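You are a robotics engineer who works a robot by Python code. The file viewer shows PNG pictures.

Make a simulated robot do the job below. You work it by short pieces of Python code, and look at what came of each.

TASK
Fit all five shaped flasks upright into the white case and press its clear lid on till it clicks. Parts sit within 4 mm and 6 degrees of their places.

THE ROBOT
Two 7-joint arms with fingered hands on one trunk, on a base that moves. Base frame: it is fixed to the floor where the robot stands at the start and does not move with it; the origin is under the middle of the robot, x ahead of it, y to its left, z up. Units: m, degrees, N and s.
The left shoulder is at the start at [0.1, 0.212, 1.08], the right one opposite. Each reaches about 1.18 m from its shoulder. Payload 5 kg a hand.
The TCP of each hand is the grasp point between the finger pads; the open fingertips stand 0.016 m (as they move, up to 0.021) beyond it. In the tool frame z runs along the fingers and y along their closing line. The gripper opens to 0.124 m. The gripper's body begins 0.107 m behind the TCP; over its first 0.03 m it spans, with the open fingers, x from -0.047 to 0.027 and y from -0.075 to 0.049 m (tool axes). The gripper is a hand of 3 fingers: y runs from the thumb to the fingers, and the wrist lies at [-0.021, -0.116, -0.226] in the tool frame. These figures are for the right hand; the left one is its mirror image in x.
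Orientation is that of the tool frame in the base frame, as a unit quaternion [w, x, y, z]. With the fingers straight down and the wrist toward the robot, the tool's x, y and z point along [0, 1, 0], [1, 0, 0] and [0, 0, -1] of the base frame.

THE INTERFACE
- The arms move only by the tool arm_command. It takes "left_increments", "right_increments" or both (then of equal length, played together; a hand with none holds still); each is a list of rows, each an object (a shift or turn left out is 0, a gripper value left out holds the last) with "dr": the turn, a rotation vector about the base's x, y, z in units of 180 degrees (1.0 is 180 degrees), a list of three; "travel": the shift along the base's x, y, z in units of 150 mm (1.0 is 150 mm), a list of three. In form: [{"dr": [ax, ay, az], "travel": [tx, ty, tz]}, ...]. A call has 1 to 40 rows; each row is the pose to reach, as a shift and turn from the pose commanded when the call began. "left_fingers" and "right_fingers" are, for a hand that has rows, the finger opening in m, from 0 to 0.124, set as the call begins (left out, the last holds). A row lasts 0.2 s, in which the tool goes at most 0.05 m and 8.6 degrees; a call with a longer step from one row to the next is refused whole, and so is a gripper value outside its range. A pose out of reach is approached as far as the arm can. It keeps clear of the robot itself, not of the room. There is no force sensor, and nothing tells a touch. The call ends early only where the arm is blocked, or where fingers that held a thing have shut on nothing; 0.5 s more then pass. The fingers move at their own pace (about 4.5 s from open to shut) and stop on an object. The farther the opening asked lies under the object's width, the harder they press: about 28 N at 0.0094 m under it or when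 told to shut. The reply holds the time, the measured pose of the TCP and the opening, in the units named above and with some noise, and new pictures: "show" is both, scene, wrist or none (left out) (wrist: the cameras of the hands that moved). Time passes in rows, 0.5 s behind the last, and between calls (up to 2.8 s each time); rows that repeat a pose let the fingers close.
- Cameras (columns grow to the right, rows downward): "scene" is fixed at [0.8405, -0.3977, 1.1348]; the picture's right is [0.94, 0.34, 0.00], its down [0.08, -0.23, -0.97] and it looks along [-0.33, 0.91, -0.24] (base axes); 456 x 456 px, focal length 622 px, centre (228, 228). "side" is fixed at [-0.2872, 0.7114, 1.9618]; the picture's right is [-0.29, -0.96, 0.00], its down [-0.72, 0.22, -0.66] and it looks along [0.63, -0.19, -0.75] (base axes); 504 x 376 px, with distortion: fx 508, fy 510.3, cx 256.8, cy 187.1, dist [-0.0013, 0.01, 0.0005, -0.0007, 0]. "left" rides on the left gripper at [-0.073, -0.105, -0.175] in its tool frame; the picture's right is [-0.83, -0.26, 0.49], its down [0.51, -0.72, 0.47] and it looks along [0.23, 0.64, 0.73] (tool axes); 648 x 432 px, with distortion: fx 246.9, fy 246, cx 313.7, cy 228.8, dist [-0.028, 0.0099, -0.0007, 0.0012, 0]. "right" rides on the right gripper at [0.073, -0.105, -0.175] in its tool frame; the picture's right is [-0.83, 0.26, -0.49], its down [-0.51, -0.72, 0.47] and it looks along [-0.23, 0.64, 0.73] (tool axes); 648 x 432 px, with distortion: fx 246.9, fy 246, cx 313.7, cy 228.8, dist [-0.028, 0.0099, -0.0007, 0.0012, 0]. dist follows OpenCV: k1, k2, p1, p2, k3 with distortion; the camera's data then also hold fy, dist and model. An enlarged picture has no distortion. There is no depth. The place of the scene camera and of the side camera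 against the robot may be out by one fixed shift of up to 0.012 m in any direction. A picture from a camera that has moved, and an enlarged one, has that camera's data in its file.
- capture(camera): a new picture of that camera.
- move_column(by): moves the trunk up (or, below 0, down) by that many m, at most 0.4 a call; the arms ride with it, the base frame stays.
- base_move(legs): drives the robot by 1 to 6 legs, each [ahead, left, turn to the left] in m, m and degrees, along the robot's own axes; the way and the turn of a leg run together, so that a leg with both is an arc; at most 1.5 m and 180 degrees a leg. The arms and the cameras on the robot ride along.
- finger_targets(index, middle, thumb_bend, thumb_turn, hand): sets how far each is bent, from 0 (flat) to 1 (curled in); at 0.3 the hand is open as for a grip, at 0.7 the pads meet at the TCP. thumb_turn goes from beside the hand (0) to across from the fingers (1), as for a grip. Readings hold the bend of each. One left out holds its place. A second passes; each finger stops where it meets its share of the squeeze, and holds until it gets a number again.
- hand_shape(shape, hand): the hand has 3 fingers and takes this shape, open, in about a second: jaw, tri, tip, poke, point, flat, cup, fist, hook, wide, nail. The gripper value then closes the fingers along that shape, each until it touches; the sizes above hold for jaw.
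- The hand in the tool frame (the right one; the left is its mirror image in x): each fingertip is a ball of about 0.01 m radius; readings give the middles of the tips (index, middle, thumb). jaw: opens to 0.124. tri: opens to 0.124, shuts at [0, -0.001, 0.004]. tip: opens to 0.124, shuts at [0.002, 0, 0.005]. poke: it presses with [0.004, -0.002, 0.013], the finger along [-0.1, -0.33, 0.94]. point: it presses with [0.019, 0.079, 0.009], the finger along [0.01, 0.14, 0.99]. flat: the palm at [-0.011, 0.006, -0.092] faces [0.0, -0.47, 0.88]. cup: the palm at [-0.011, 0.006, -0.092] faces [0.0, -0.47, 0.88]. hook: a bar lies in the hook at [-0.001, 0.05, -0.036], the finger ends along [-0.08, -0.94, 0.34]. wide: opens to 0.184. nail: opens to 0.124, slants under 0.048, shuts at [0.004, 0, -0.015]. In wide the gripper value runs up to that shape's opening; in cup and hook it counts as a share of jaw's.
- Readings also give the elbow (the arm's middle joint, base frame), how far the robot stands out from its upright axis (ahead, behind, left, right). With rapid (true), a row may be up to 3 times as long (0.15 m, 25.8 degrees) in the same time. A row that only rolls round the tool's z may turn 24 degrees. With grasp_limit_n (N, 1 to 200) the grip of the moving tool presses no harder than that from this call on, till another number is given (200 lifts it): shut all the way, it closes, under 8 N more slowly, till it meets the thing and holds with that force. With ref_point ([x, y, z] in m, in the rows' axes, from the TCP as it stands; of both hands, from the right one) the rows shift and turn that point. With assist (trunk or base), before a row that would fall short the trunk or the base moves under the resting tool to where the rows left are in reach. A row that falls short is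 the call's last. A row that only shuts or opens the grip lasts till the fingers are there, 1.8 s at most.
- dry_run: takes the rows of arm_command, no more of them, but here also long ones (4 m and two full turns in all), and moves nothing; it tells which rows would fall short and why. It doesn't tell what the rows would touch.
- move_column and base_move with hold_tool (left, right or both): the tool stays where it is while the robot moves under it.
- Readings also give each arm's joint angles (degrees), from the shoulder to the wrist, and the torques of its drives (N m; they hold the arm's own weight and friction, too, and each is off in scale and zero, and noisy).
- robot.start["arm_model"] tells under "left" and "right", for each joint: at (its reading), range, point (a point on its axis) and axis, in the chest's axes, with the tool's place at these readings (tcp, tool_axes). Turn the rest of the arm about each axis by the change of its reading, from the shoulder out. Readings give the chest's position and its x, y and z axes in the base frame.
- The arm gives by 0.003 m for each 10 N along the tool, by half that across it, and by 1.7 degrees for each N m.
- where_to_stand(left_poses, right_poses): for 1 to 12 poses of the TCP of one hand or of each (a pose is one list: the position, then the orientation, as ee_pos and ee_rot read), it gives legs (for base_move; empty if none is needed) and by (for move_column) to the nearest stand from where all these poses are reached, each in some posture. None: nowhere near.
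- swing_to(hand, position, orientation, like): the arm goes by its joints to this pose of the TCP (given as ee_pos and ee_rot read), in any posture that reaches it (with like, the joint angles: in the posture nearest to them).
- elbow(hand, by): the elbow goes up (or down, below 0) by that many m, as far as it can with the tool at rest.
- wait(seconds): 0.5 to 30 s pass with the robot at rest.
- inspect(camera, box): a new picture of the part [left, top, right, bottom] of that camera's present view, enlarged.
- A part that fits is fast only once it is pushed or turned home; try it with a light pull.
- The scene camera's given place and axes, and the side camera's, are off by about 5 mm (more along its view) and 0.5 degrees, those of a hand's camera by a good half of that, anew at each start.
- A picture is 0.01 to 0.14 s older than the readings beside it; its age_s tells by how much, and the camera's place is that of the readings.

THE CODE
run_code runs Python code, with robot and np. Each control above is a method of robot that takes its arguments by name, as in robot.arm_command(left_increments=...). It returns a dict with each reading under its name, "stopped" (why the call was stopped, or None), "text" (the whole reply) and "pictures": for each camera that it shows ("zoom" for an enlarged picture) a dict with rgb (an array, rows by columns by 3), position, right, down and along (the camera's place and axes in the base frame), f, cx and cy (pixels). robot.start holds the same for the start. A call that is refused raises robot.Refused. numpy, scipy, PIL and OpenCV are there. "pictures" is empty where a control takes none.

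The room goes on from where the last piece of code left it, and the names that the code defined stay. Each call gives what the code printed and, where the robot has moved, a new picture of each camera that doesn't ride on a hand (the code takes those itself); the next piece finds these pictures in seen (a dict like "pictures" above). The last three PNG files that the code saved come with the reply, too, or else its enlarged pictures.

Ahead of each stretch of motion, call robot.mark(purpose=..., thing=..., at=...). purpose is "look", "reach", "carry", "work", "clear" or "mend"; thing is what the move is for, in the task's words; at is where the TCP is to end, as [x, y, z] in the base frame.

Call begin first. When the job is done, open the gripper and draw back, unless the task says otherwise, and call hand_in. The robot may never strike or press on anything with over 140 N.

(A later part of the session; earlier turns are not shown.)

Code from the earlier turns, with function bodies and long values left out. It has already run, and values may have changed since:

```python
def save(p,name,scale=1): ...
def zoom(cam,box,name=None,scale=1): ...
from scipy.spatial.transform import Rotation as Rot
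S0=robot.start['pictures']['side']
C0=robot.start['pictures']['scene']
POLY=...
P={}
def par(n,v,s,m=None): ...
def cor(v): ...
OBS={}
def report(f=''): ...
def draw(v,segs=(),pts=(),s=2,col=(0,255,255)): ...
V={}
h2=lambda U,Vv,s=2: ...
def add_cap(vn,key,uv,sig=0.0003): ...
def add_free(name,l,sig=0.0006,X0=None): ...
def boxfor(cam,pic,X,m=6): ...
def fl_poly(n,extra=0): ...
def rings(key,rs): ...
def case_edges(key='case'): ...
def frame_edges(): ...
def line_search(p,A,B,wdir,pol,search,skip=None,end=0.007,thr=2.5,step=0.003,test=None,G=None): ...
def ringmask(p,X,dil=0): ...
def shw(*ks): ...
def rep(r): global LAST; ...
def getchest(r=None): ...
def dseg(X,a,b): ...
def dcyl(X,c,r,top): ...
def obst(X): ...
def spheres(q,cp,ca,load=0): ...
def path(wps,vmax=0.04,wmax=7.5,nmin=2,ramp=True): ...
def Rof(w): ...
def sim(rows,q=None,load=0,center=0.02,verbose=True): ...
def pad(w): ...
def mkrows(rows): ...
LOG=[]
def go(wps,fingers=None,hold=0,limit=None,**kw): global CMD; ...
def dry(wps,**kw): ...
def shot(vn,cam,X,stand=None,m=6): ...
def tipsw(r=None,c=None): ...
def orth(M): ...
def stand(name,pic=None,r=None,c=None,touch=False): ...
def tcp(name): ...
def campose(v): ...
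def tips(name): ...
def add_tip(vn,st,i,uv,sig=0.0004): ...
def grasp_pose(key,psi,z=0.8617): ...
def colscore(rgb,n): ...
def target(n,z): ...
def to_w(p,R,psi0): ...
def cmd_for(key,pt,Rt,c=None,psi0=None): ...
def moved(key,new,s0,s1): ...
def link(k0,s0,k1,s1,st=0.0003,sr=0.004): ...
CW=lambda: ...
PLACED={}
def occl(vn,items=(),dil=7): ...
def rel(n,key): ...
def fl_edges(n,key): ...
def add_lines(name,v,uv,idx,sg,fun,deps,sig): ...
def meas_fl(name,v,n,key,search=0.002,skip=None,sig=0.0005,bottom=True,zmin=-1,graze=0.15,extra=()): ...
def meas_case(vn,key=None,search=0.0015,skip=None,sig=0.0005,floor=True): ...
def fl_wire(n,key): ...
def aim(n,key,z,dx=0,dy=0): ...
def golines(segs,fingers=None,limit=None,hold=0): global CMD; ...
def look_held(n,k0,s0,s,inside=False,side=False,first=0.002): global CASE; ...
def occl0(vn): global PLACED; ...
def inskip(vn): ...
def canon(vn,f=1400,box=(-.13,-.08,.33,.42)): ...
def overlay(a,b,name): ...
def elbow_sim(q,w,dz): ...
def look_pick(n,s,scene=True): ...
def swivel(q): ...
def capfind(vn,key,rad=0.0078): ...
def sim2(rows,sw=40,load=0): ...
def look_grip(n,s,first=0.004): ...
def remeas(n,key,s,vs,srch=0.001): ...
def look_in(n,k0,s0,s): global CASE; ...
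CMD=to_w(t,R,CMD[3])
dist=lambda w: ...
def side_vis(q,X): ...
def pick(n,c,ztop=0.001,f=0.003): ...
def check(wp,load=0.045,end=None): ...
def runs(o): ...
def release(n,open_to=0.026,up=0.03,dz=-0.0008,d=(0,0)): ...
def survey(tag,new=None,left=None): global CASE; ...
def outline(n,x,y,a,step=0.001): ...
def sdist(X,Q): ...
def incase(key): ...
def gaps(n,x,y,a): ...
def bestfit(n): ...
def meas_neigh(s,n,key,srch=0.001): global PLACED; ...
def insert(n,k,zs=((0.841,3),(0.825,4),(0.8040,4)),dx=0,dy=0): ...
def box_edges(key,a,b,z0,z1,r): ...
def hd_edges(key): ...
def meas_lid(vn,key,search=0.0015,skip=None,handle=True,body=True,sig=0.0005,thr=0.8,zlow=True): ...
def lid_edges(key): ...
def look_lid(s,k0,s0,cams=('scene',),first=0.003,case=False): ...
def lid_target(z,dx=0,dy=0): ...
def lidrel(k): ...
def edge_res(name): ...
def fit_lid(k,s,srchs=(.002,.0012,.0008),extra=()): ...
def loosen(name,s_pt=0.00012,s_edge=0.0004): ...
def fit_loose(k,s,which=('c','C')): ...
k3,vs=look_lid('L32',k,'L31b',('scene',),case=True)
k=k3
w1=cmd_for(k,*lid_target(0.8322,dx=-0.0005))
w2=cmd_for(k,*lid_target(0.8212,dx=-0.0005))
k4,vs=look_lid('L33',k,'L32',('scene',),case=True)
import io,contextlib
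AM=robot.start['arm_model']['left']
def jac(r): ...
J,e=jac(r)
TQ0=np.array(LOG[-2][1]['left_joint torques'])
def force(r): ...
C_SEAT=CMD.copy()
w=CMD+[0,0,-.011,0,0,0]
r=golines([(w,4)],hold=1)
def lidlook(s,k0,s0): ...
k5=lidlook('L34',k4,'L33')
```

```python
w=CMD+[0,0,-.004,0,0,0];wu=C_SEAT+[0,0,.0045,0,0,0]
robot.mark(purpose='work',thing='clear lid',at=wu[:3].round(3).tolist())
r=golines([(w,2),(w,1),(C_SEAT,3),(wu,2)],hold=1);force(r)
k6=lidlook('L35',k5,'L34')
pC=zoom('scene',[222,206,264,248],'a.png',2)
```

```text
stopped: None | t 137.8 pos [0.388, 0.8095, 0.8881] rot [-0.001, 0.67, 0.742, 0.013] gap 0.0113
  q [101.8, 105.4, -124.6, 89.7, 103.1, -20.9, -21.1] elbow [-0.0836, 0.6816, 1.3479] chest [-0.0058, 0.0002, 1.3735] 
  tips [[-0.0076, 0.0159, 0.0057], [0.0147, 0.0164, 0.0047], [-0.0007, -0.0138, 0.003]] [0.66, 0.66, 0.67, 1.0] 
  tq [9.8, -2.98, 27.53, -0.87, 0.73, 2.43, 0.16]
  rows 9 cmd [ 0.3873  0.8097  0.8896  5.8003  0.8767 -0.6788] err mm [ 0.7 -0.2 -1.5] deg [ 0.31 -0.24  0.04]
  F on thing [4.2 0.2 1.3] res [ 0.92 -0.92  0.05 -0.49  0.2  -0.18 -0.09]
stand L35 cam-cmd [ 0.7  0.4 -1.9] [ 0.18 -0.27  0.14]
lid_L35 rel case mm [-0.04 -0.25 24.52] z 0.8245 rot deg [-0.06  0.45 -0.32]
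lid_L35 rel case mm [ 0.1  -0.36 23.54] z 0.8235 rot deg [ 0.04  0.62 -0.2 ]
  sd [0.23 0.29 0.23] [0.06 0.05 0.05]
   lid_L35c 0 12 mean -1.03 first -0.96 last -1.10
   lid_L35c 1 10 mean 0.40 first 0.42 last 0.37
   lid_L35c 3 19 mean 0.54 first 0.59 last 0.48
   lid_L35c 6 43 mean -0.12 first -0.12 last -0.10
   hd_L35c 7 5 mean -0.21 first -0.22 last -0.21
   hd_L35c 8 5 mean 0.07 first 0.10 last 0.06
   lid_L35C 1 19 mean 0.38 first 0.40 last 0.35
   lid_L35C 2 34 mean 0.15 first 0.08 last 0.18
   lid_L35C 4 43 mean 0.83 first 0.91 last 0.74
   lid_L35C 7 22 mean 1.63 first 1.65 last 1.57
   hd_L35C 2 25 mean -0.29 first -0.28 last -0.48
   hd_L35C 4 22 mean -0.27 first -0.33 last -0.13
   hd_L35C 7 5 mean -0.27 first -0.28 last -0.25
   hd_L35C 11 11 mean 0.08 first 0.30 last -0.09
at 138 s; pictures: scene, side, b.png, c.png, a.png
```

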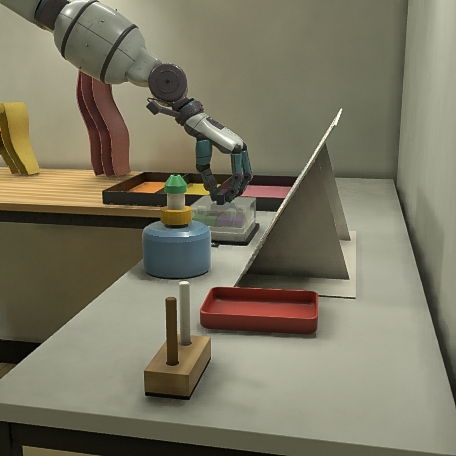

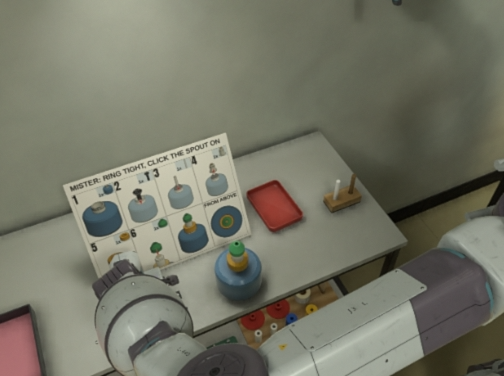

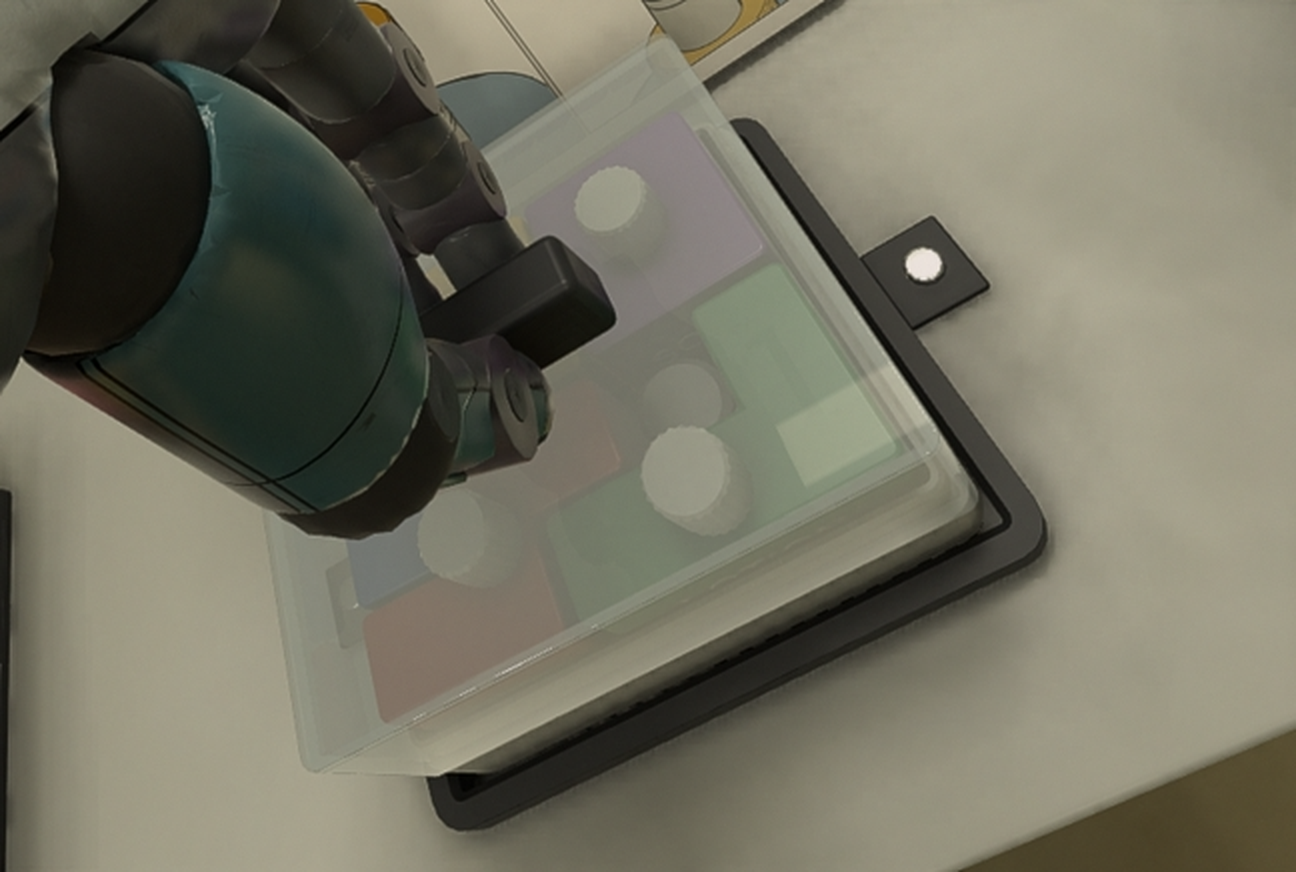

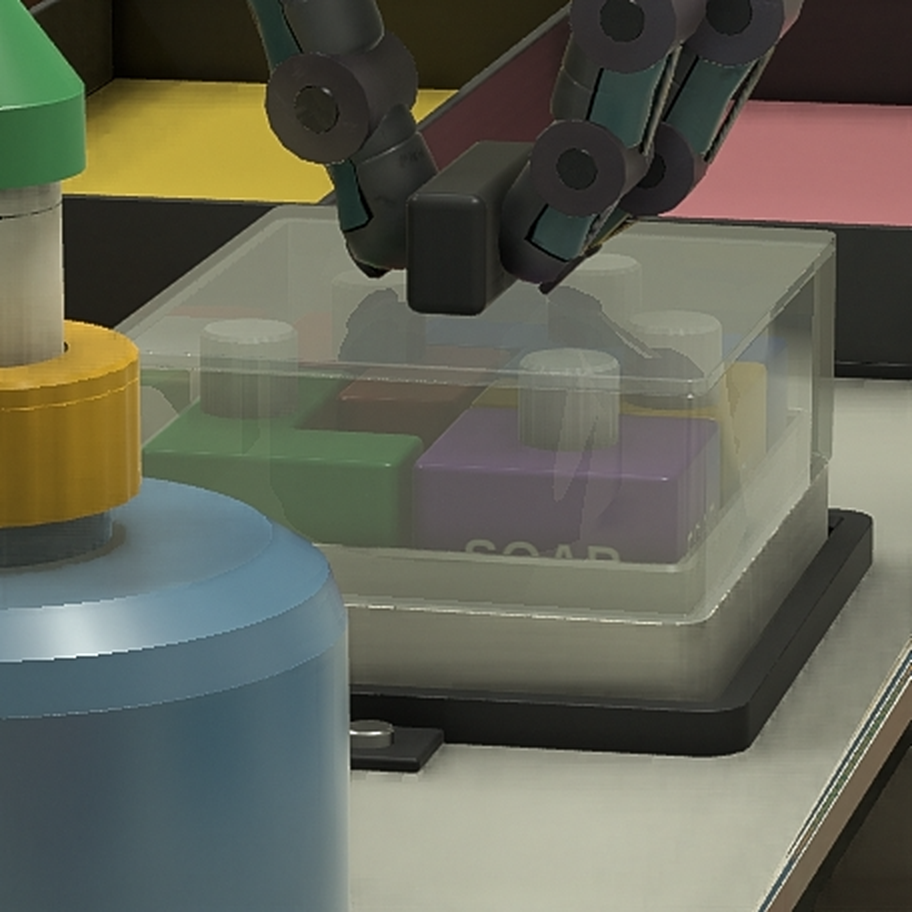

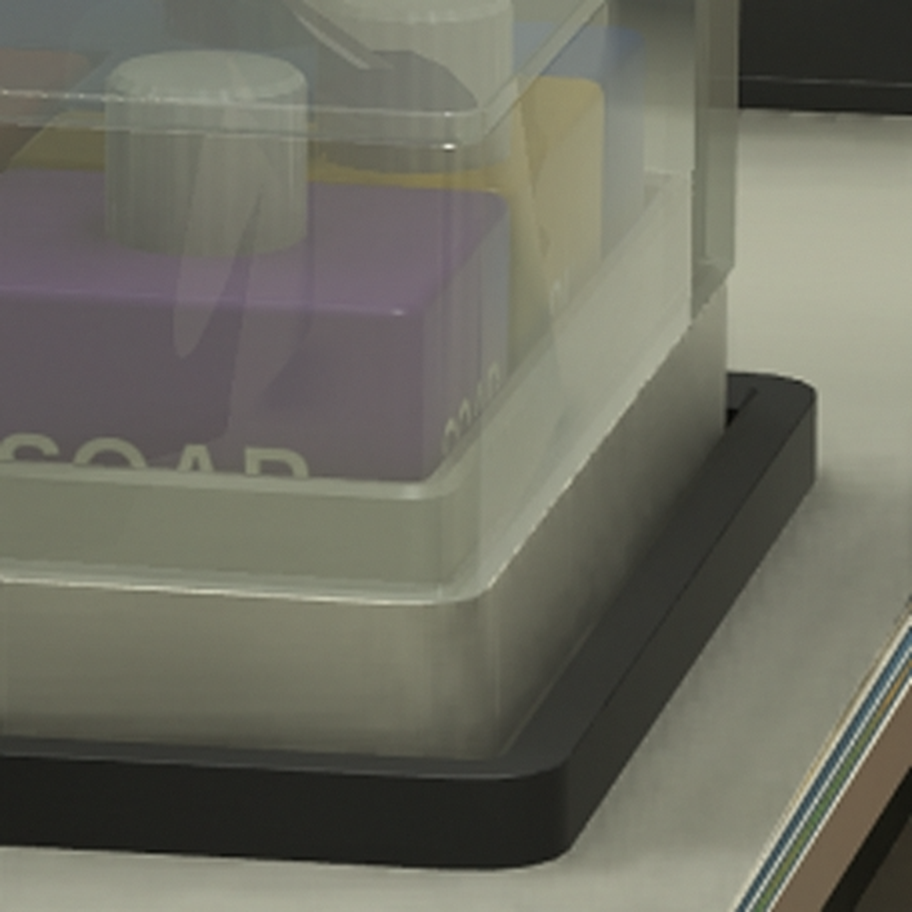

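```python
wd=C_SEAT+[0,0,-.0005,0,0,0]
robot.mark(purpose='work',thing='clear lid',at=wd[:3].round(3).tolist())
r=golines([(wd,2)]);force(r)
up1=CMD+[0,0,.04,0,0,0];up2=CMD+[-.02,0,.11,0,0,0];up3=CMD+[-.09,-.01,.20,0,0,0]
print(check([up1,up2,up3],load=0.0))
pD=zoom('scene',[222,206,264,248],'a.png',2)
```

```text
stopped: None | t 138.7 pos [0.3882, 0.81, 0.8872] rot [-0.001, 0.67, 0.742, 0.013] gap 0.0112
  q [102.0, 105.2, -125.2, 89.4, 103.8, -20.5, -21.7] elbow [-0.0866, 0.6798, 1.3463] chest [-0.0082, -0.0005, 1.3749] 
  tips [[-0.0076, 0.0159, 0.0057], [0.0147, 0.0164, 0.0047], [-0.0007, -0.0138, 0.003]] [0.66, 0.66, 0.67, 1.0] 
  tq [6.98, -3.27, 24.15, -1.03, 0.29, 1.72, 0.08]
  rows 2 cmd [ 0.3873  0.8097  0.8846  5.8003  0.8767 -0.6788] err mm [0.9 0.3 2.6] deg [ 0.31 -0.24  0.04]
  F on thing [ 4.8  0.6 -6.4] res [ 0.7  -1.25  0.33 -0.43  0.02 -0.23 -0.07]
9 rows; margin 24 err 0.0000 {'card': (0.078, 'hand3', 0), 'mister': (0.177, 'hand9', 0), 'rods': (0.566, 'hand9', 0), 'wall': (0.327, 'hand3', 0)} q [ 93. 123. -96. 105. 102. -42. -19.] elbow [-0.22  0.63  1.39]
swivel 45 {'card': (0.078, 'hand3', 0), 'mister': (0.177, 'hand9', 0), 'rods': (0.566, 'hand9', 0), 'wall': (0.327, 'hand3', 0)}
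every row is in reach
True
at 139 s; pictures: scene, side, a.png
```

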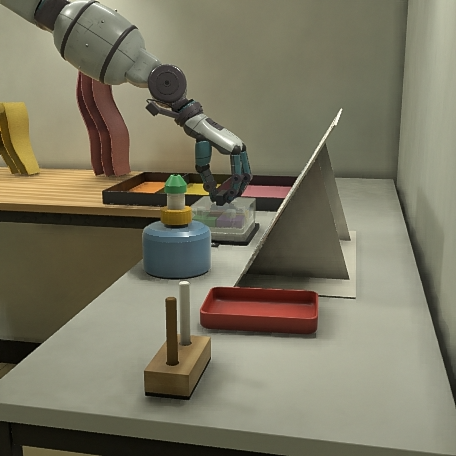

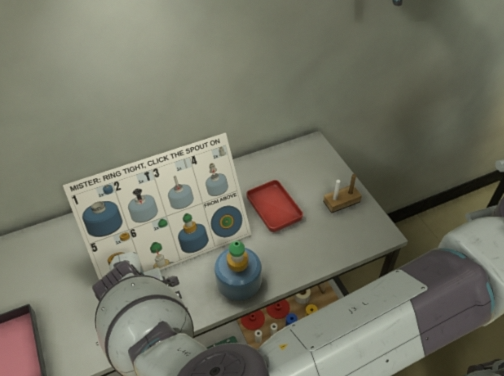

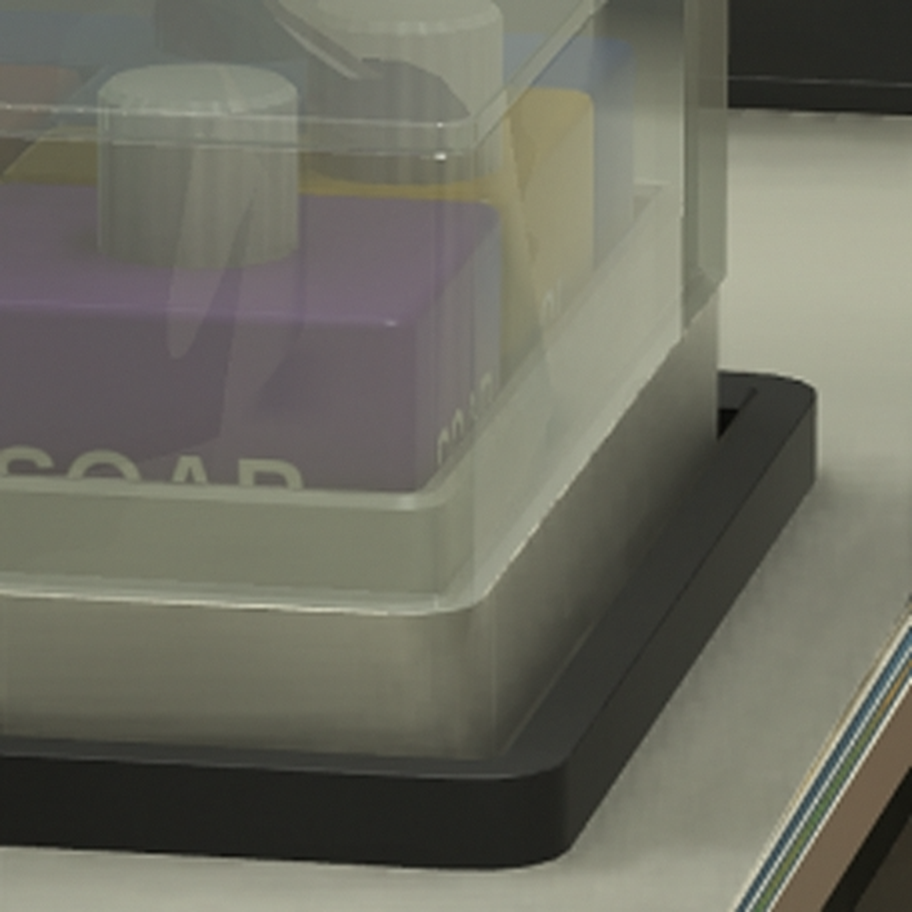

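```python
robot.mark(purpose='clear',thing='clear lid',at=up3[:3].round(3).tolist())
c0=CMD+[0,0,.0015,0,0,0]
rows=path([c0,up1,up2,up3]);print(rows[:,2])
r=golines([(c0,3),(c0+[0,0,.003,0,0,0],1)]+[(x,1) for x in rows],fingers=0.075)
stand('L36')
X=np.r_[CW(),lid_edges(k5)[0],hd_edges(k5)[0]]
for vn,cam,f in(('L36c','left','a'),('L36C','scene','b'),('L36S','side','c')):
    shot(vn,cam,X,'L36' if cam=='left' else None);save(cor(V[vn]),f+'.png',2)
```

```text
[0.8946 0.9154 0.9481 0.9827 1.0158 1.0455 1.0679 1.0805 1.0846]
stopped: None | t 143.3 pos [0.2956, 0.8004, 1.0843] rot [-0.001, 0.67, 0.742, 0.014] gap 0.074
  q [98.1, 124.3, -96.9, 105.2, 98.8, -45.0, -18.4] elbow [-0.2253, 0.6261, 1.3713] chest [-0.0056, 0.0002, 1.3731] 
  tips [[-0.0077, 0.0473, 0.0058], [0.0151, 0.0467, 0.0047], [0.0006, -0.0484, 0.003]] [0.46, 0.46, 0.47, 1.0] 
  tq [-7.28, 0.73, 26.96, -0.19, 0.72, 1.51, 0.12]
  rows 13 cmd [ 0.2973  0.7997  1.0846  5.8003  0.8767 -0.6788] err mm [-1.7  0.7 -0.3] deg [ 0.39 -0.31  0.04]
stand L36 cam-cmd [-1.3 -0.4  0.5] [ 0.4  -0.36  0.05]
at 143 s; pictures: scene, side, a.png, b.png, c.png
```

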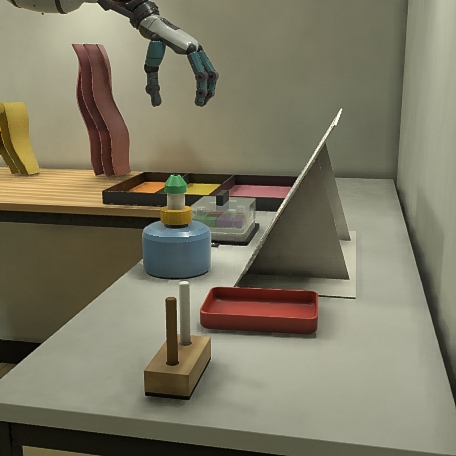

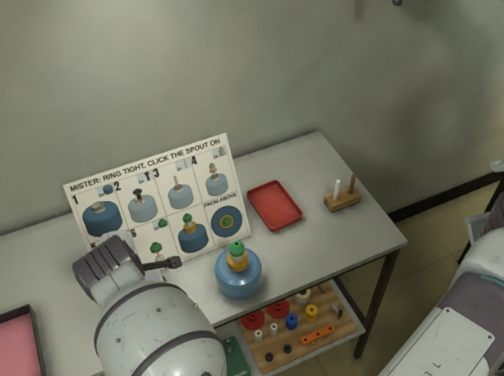

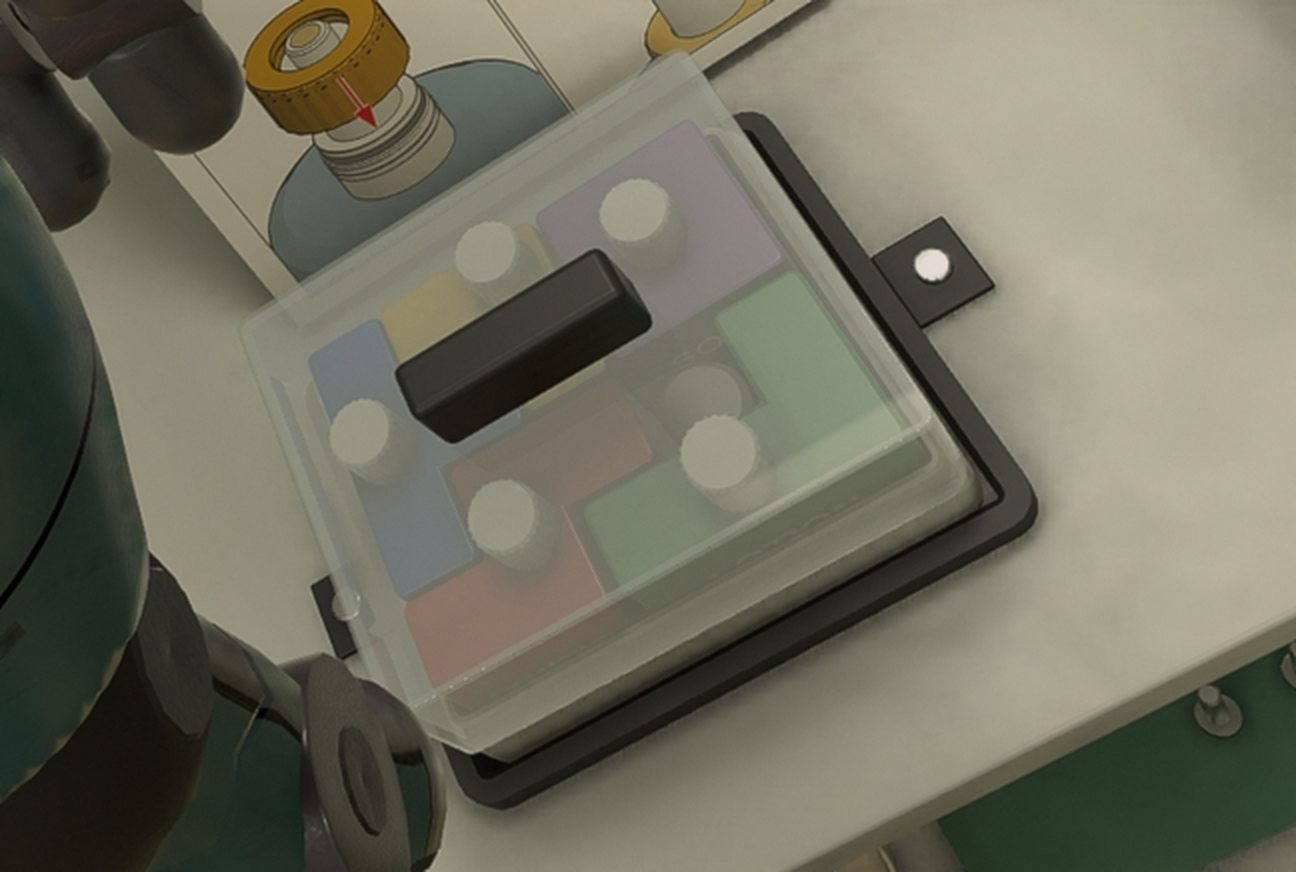

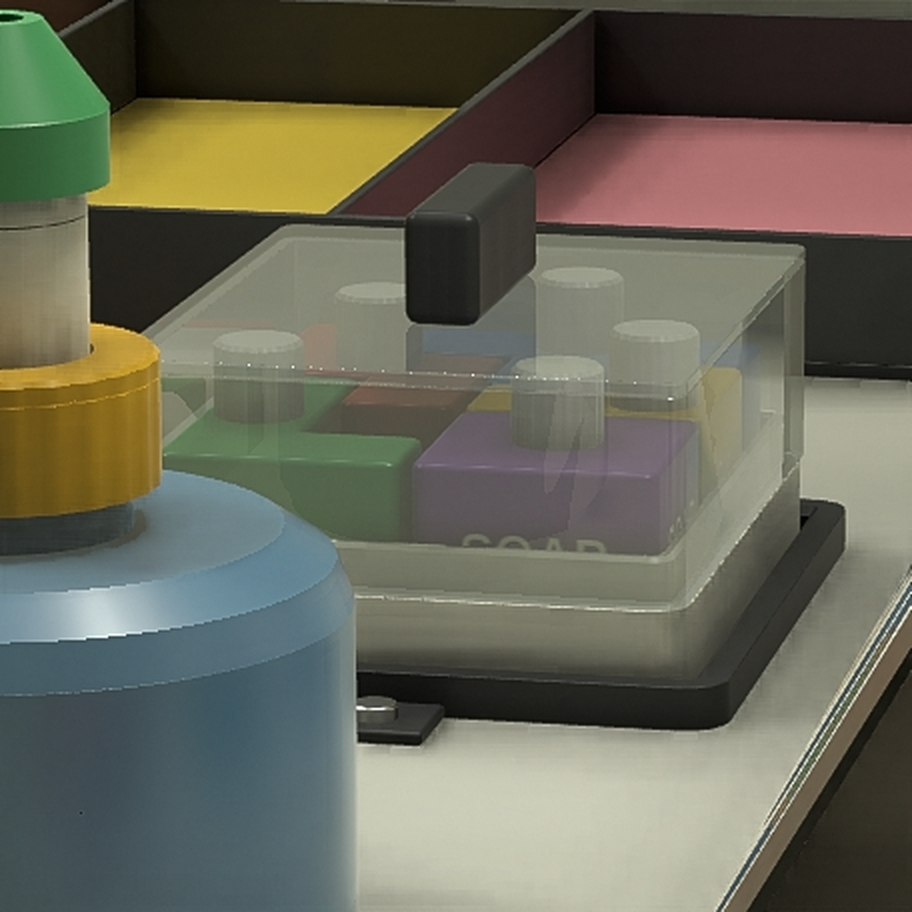

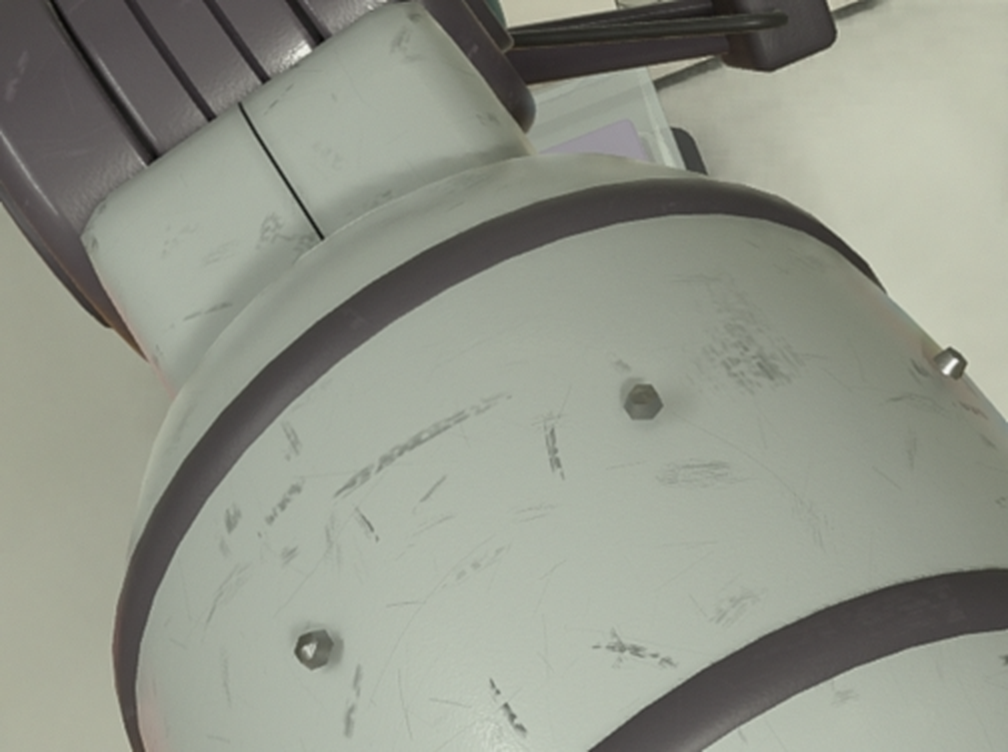

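```python
k7='lid_L36';par(k7,P[k5].copy(),[.01]*3+[.1]*3)
with contextlib.redirect_stdout(io.StringIO()): fit_lid(k7,'L36',(.003,.002,.001))
fit_loose(k7,'L36')
save(draw(V['L36c'],[[x[:len(POLY[n])] for x in fl_wire(n,kk)] for n,kk in PLACED.items()]),'a.png')
for n,kk in PLACED.items(): rel(n,kk)
s=robot.capture(camera='scene')['pictures']['scene']['rgb'];d=robot.capture(camera='side')['pictures']['side']['rgb']
save(np.hstack([C0['rgb'],s]),'b.png',1.5);save(np.hstack([S0['rgb'],d]),'c.png',1.5)
```

```text
lid_L36 rel case mm [-0.5   0.07 22.07] z 0.8221 rot deg [ 0.07  0.06 -0.11]
  sd [0.18 0.25 0.2 ] [0.06 0.04 0.05]
purple_F_in offset from aim (case axes) mm [ 0.07  0.68 -0.15] deg [0.   0.   1.03]
blue_F_in offset from aim (case axes) mm [-1.26  0.1  -0.15] deg [ 0.    0.   -0.39]
green_F_in offset from aim (case axes) mm [-0.45 -0.71 -0.15] deg [0.   0.   0.19]
red_F_in offset from aim (case axes) mm [-0.09  0.78 -0.15] deg [ 0.    0.   -1.07]
yellow_F_in offset from aim (case axes) mm [-0.4  -0.18 -0.15] deg [ 0.    0.   -0.48]
at 143 s; pictures: a.png, b.png, c.png
```

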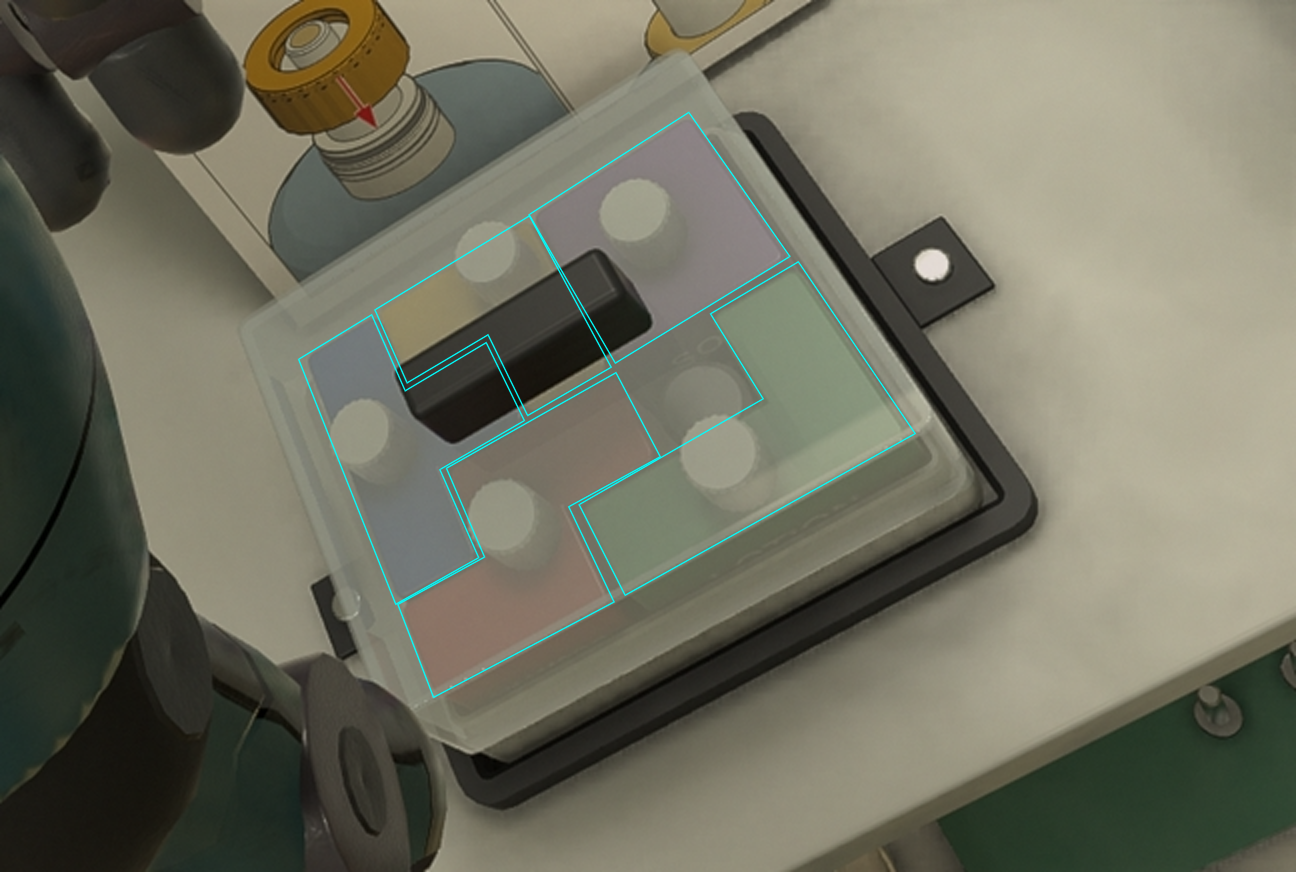

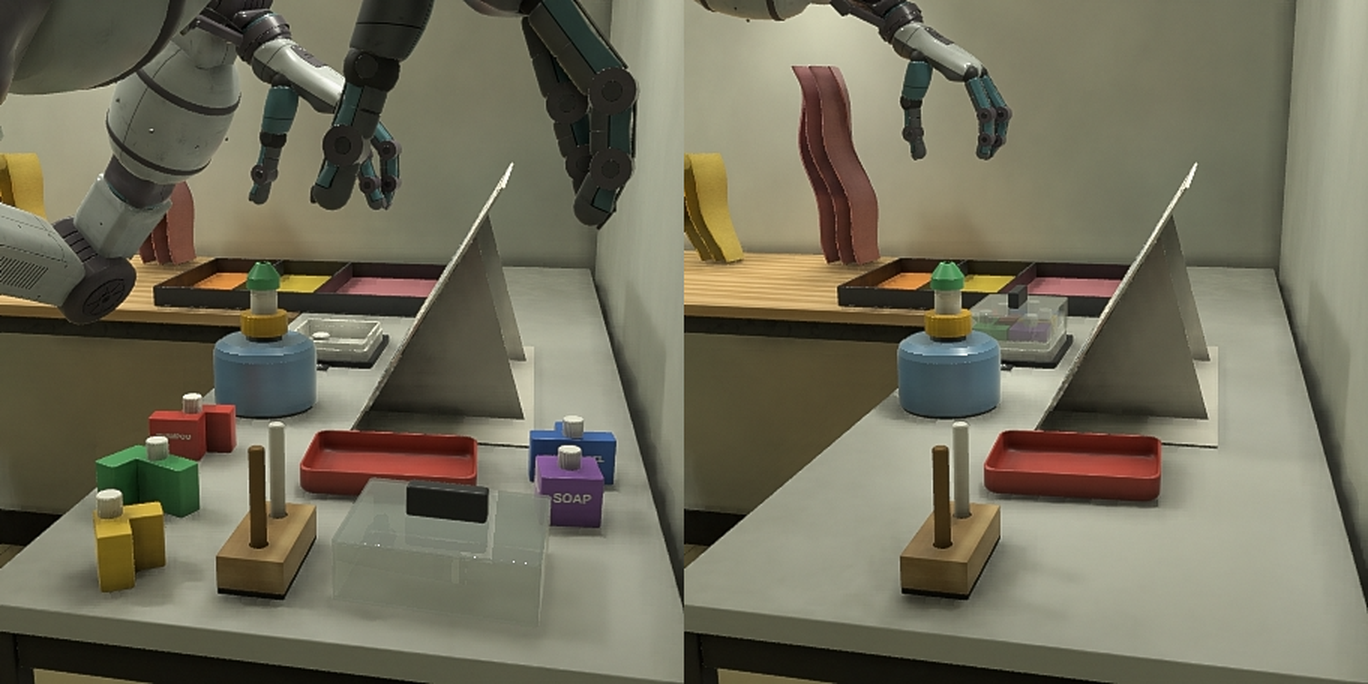

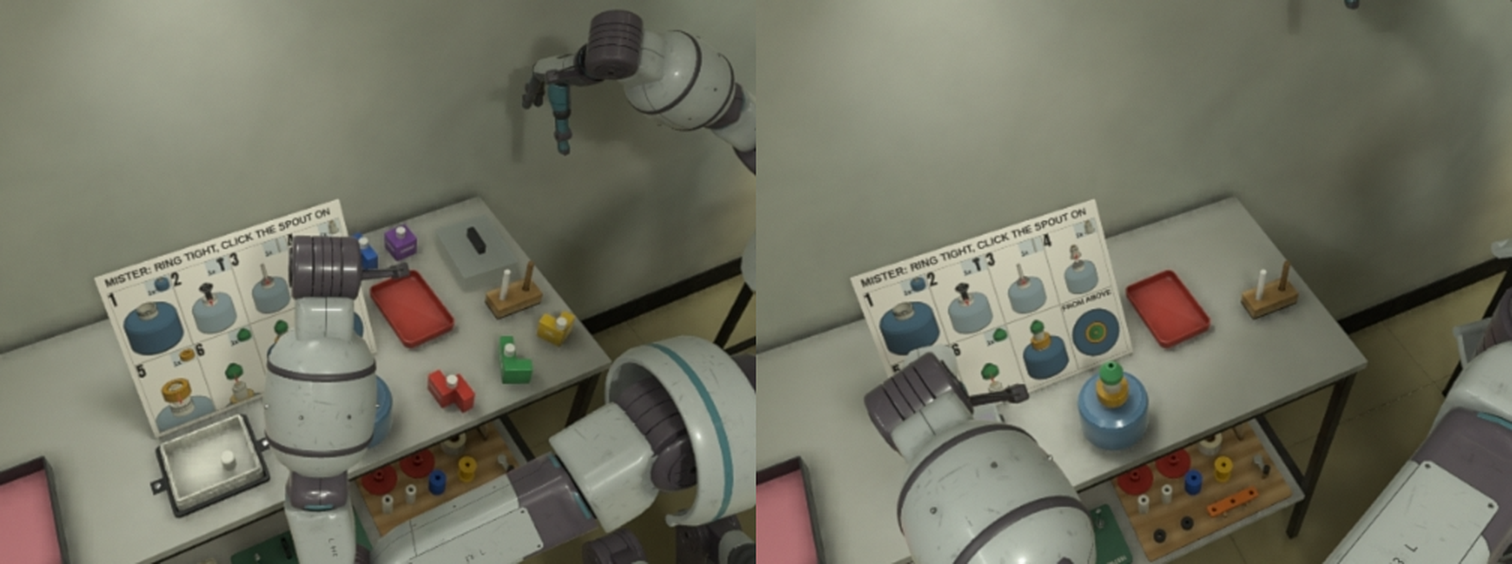

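Request:
hand_in()

```text
Handed in.
```

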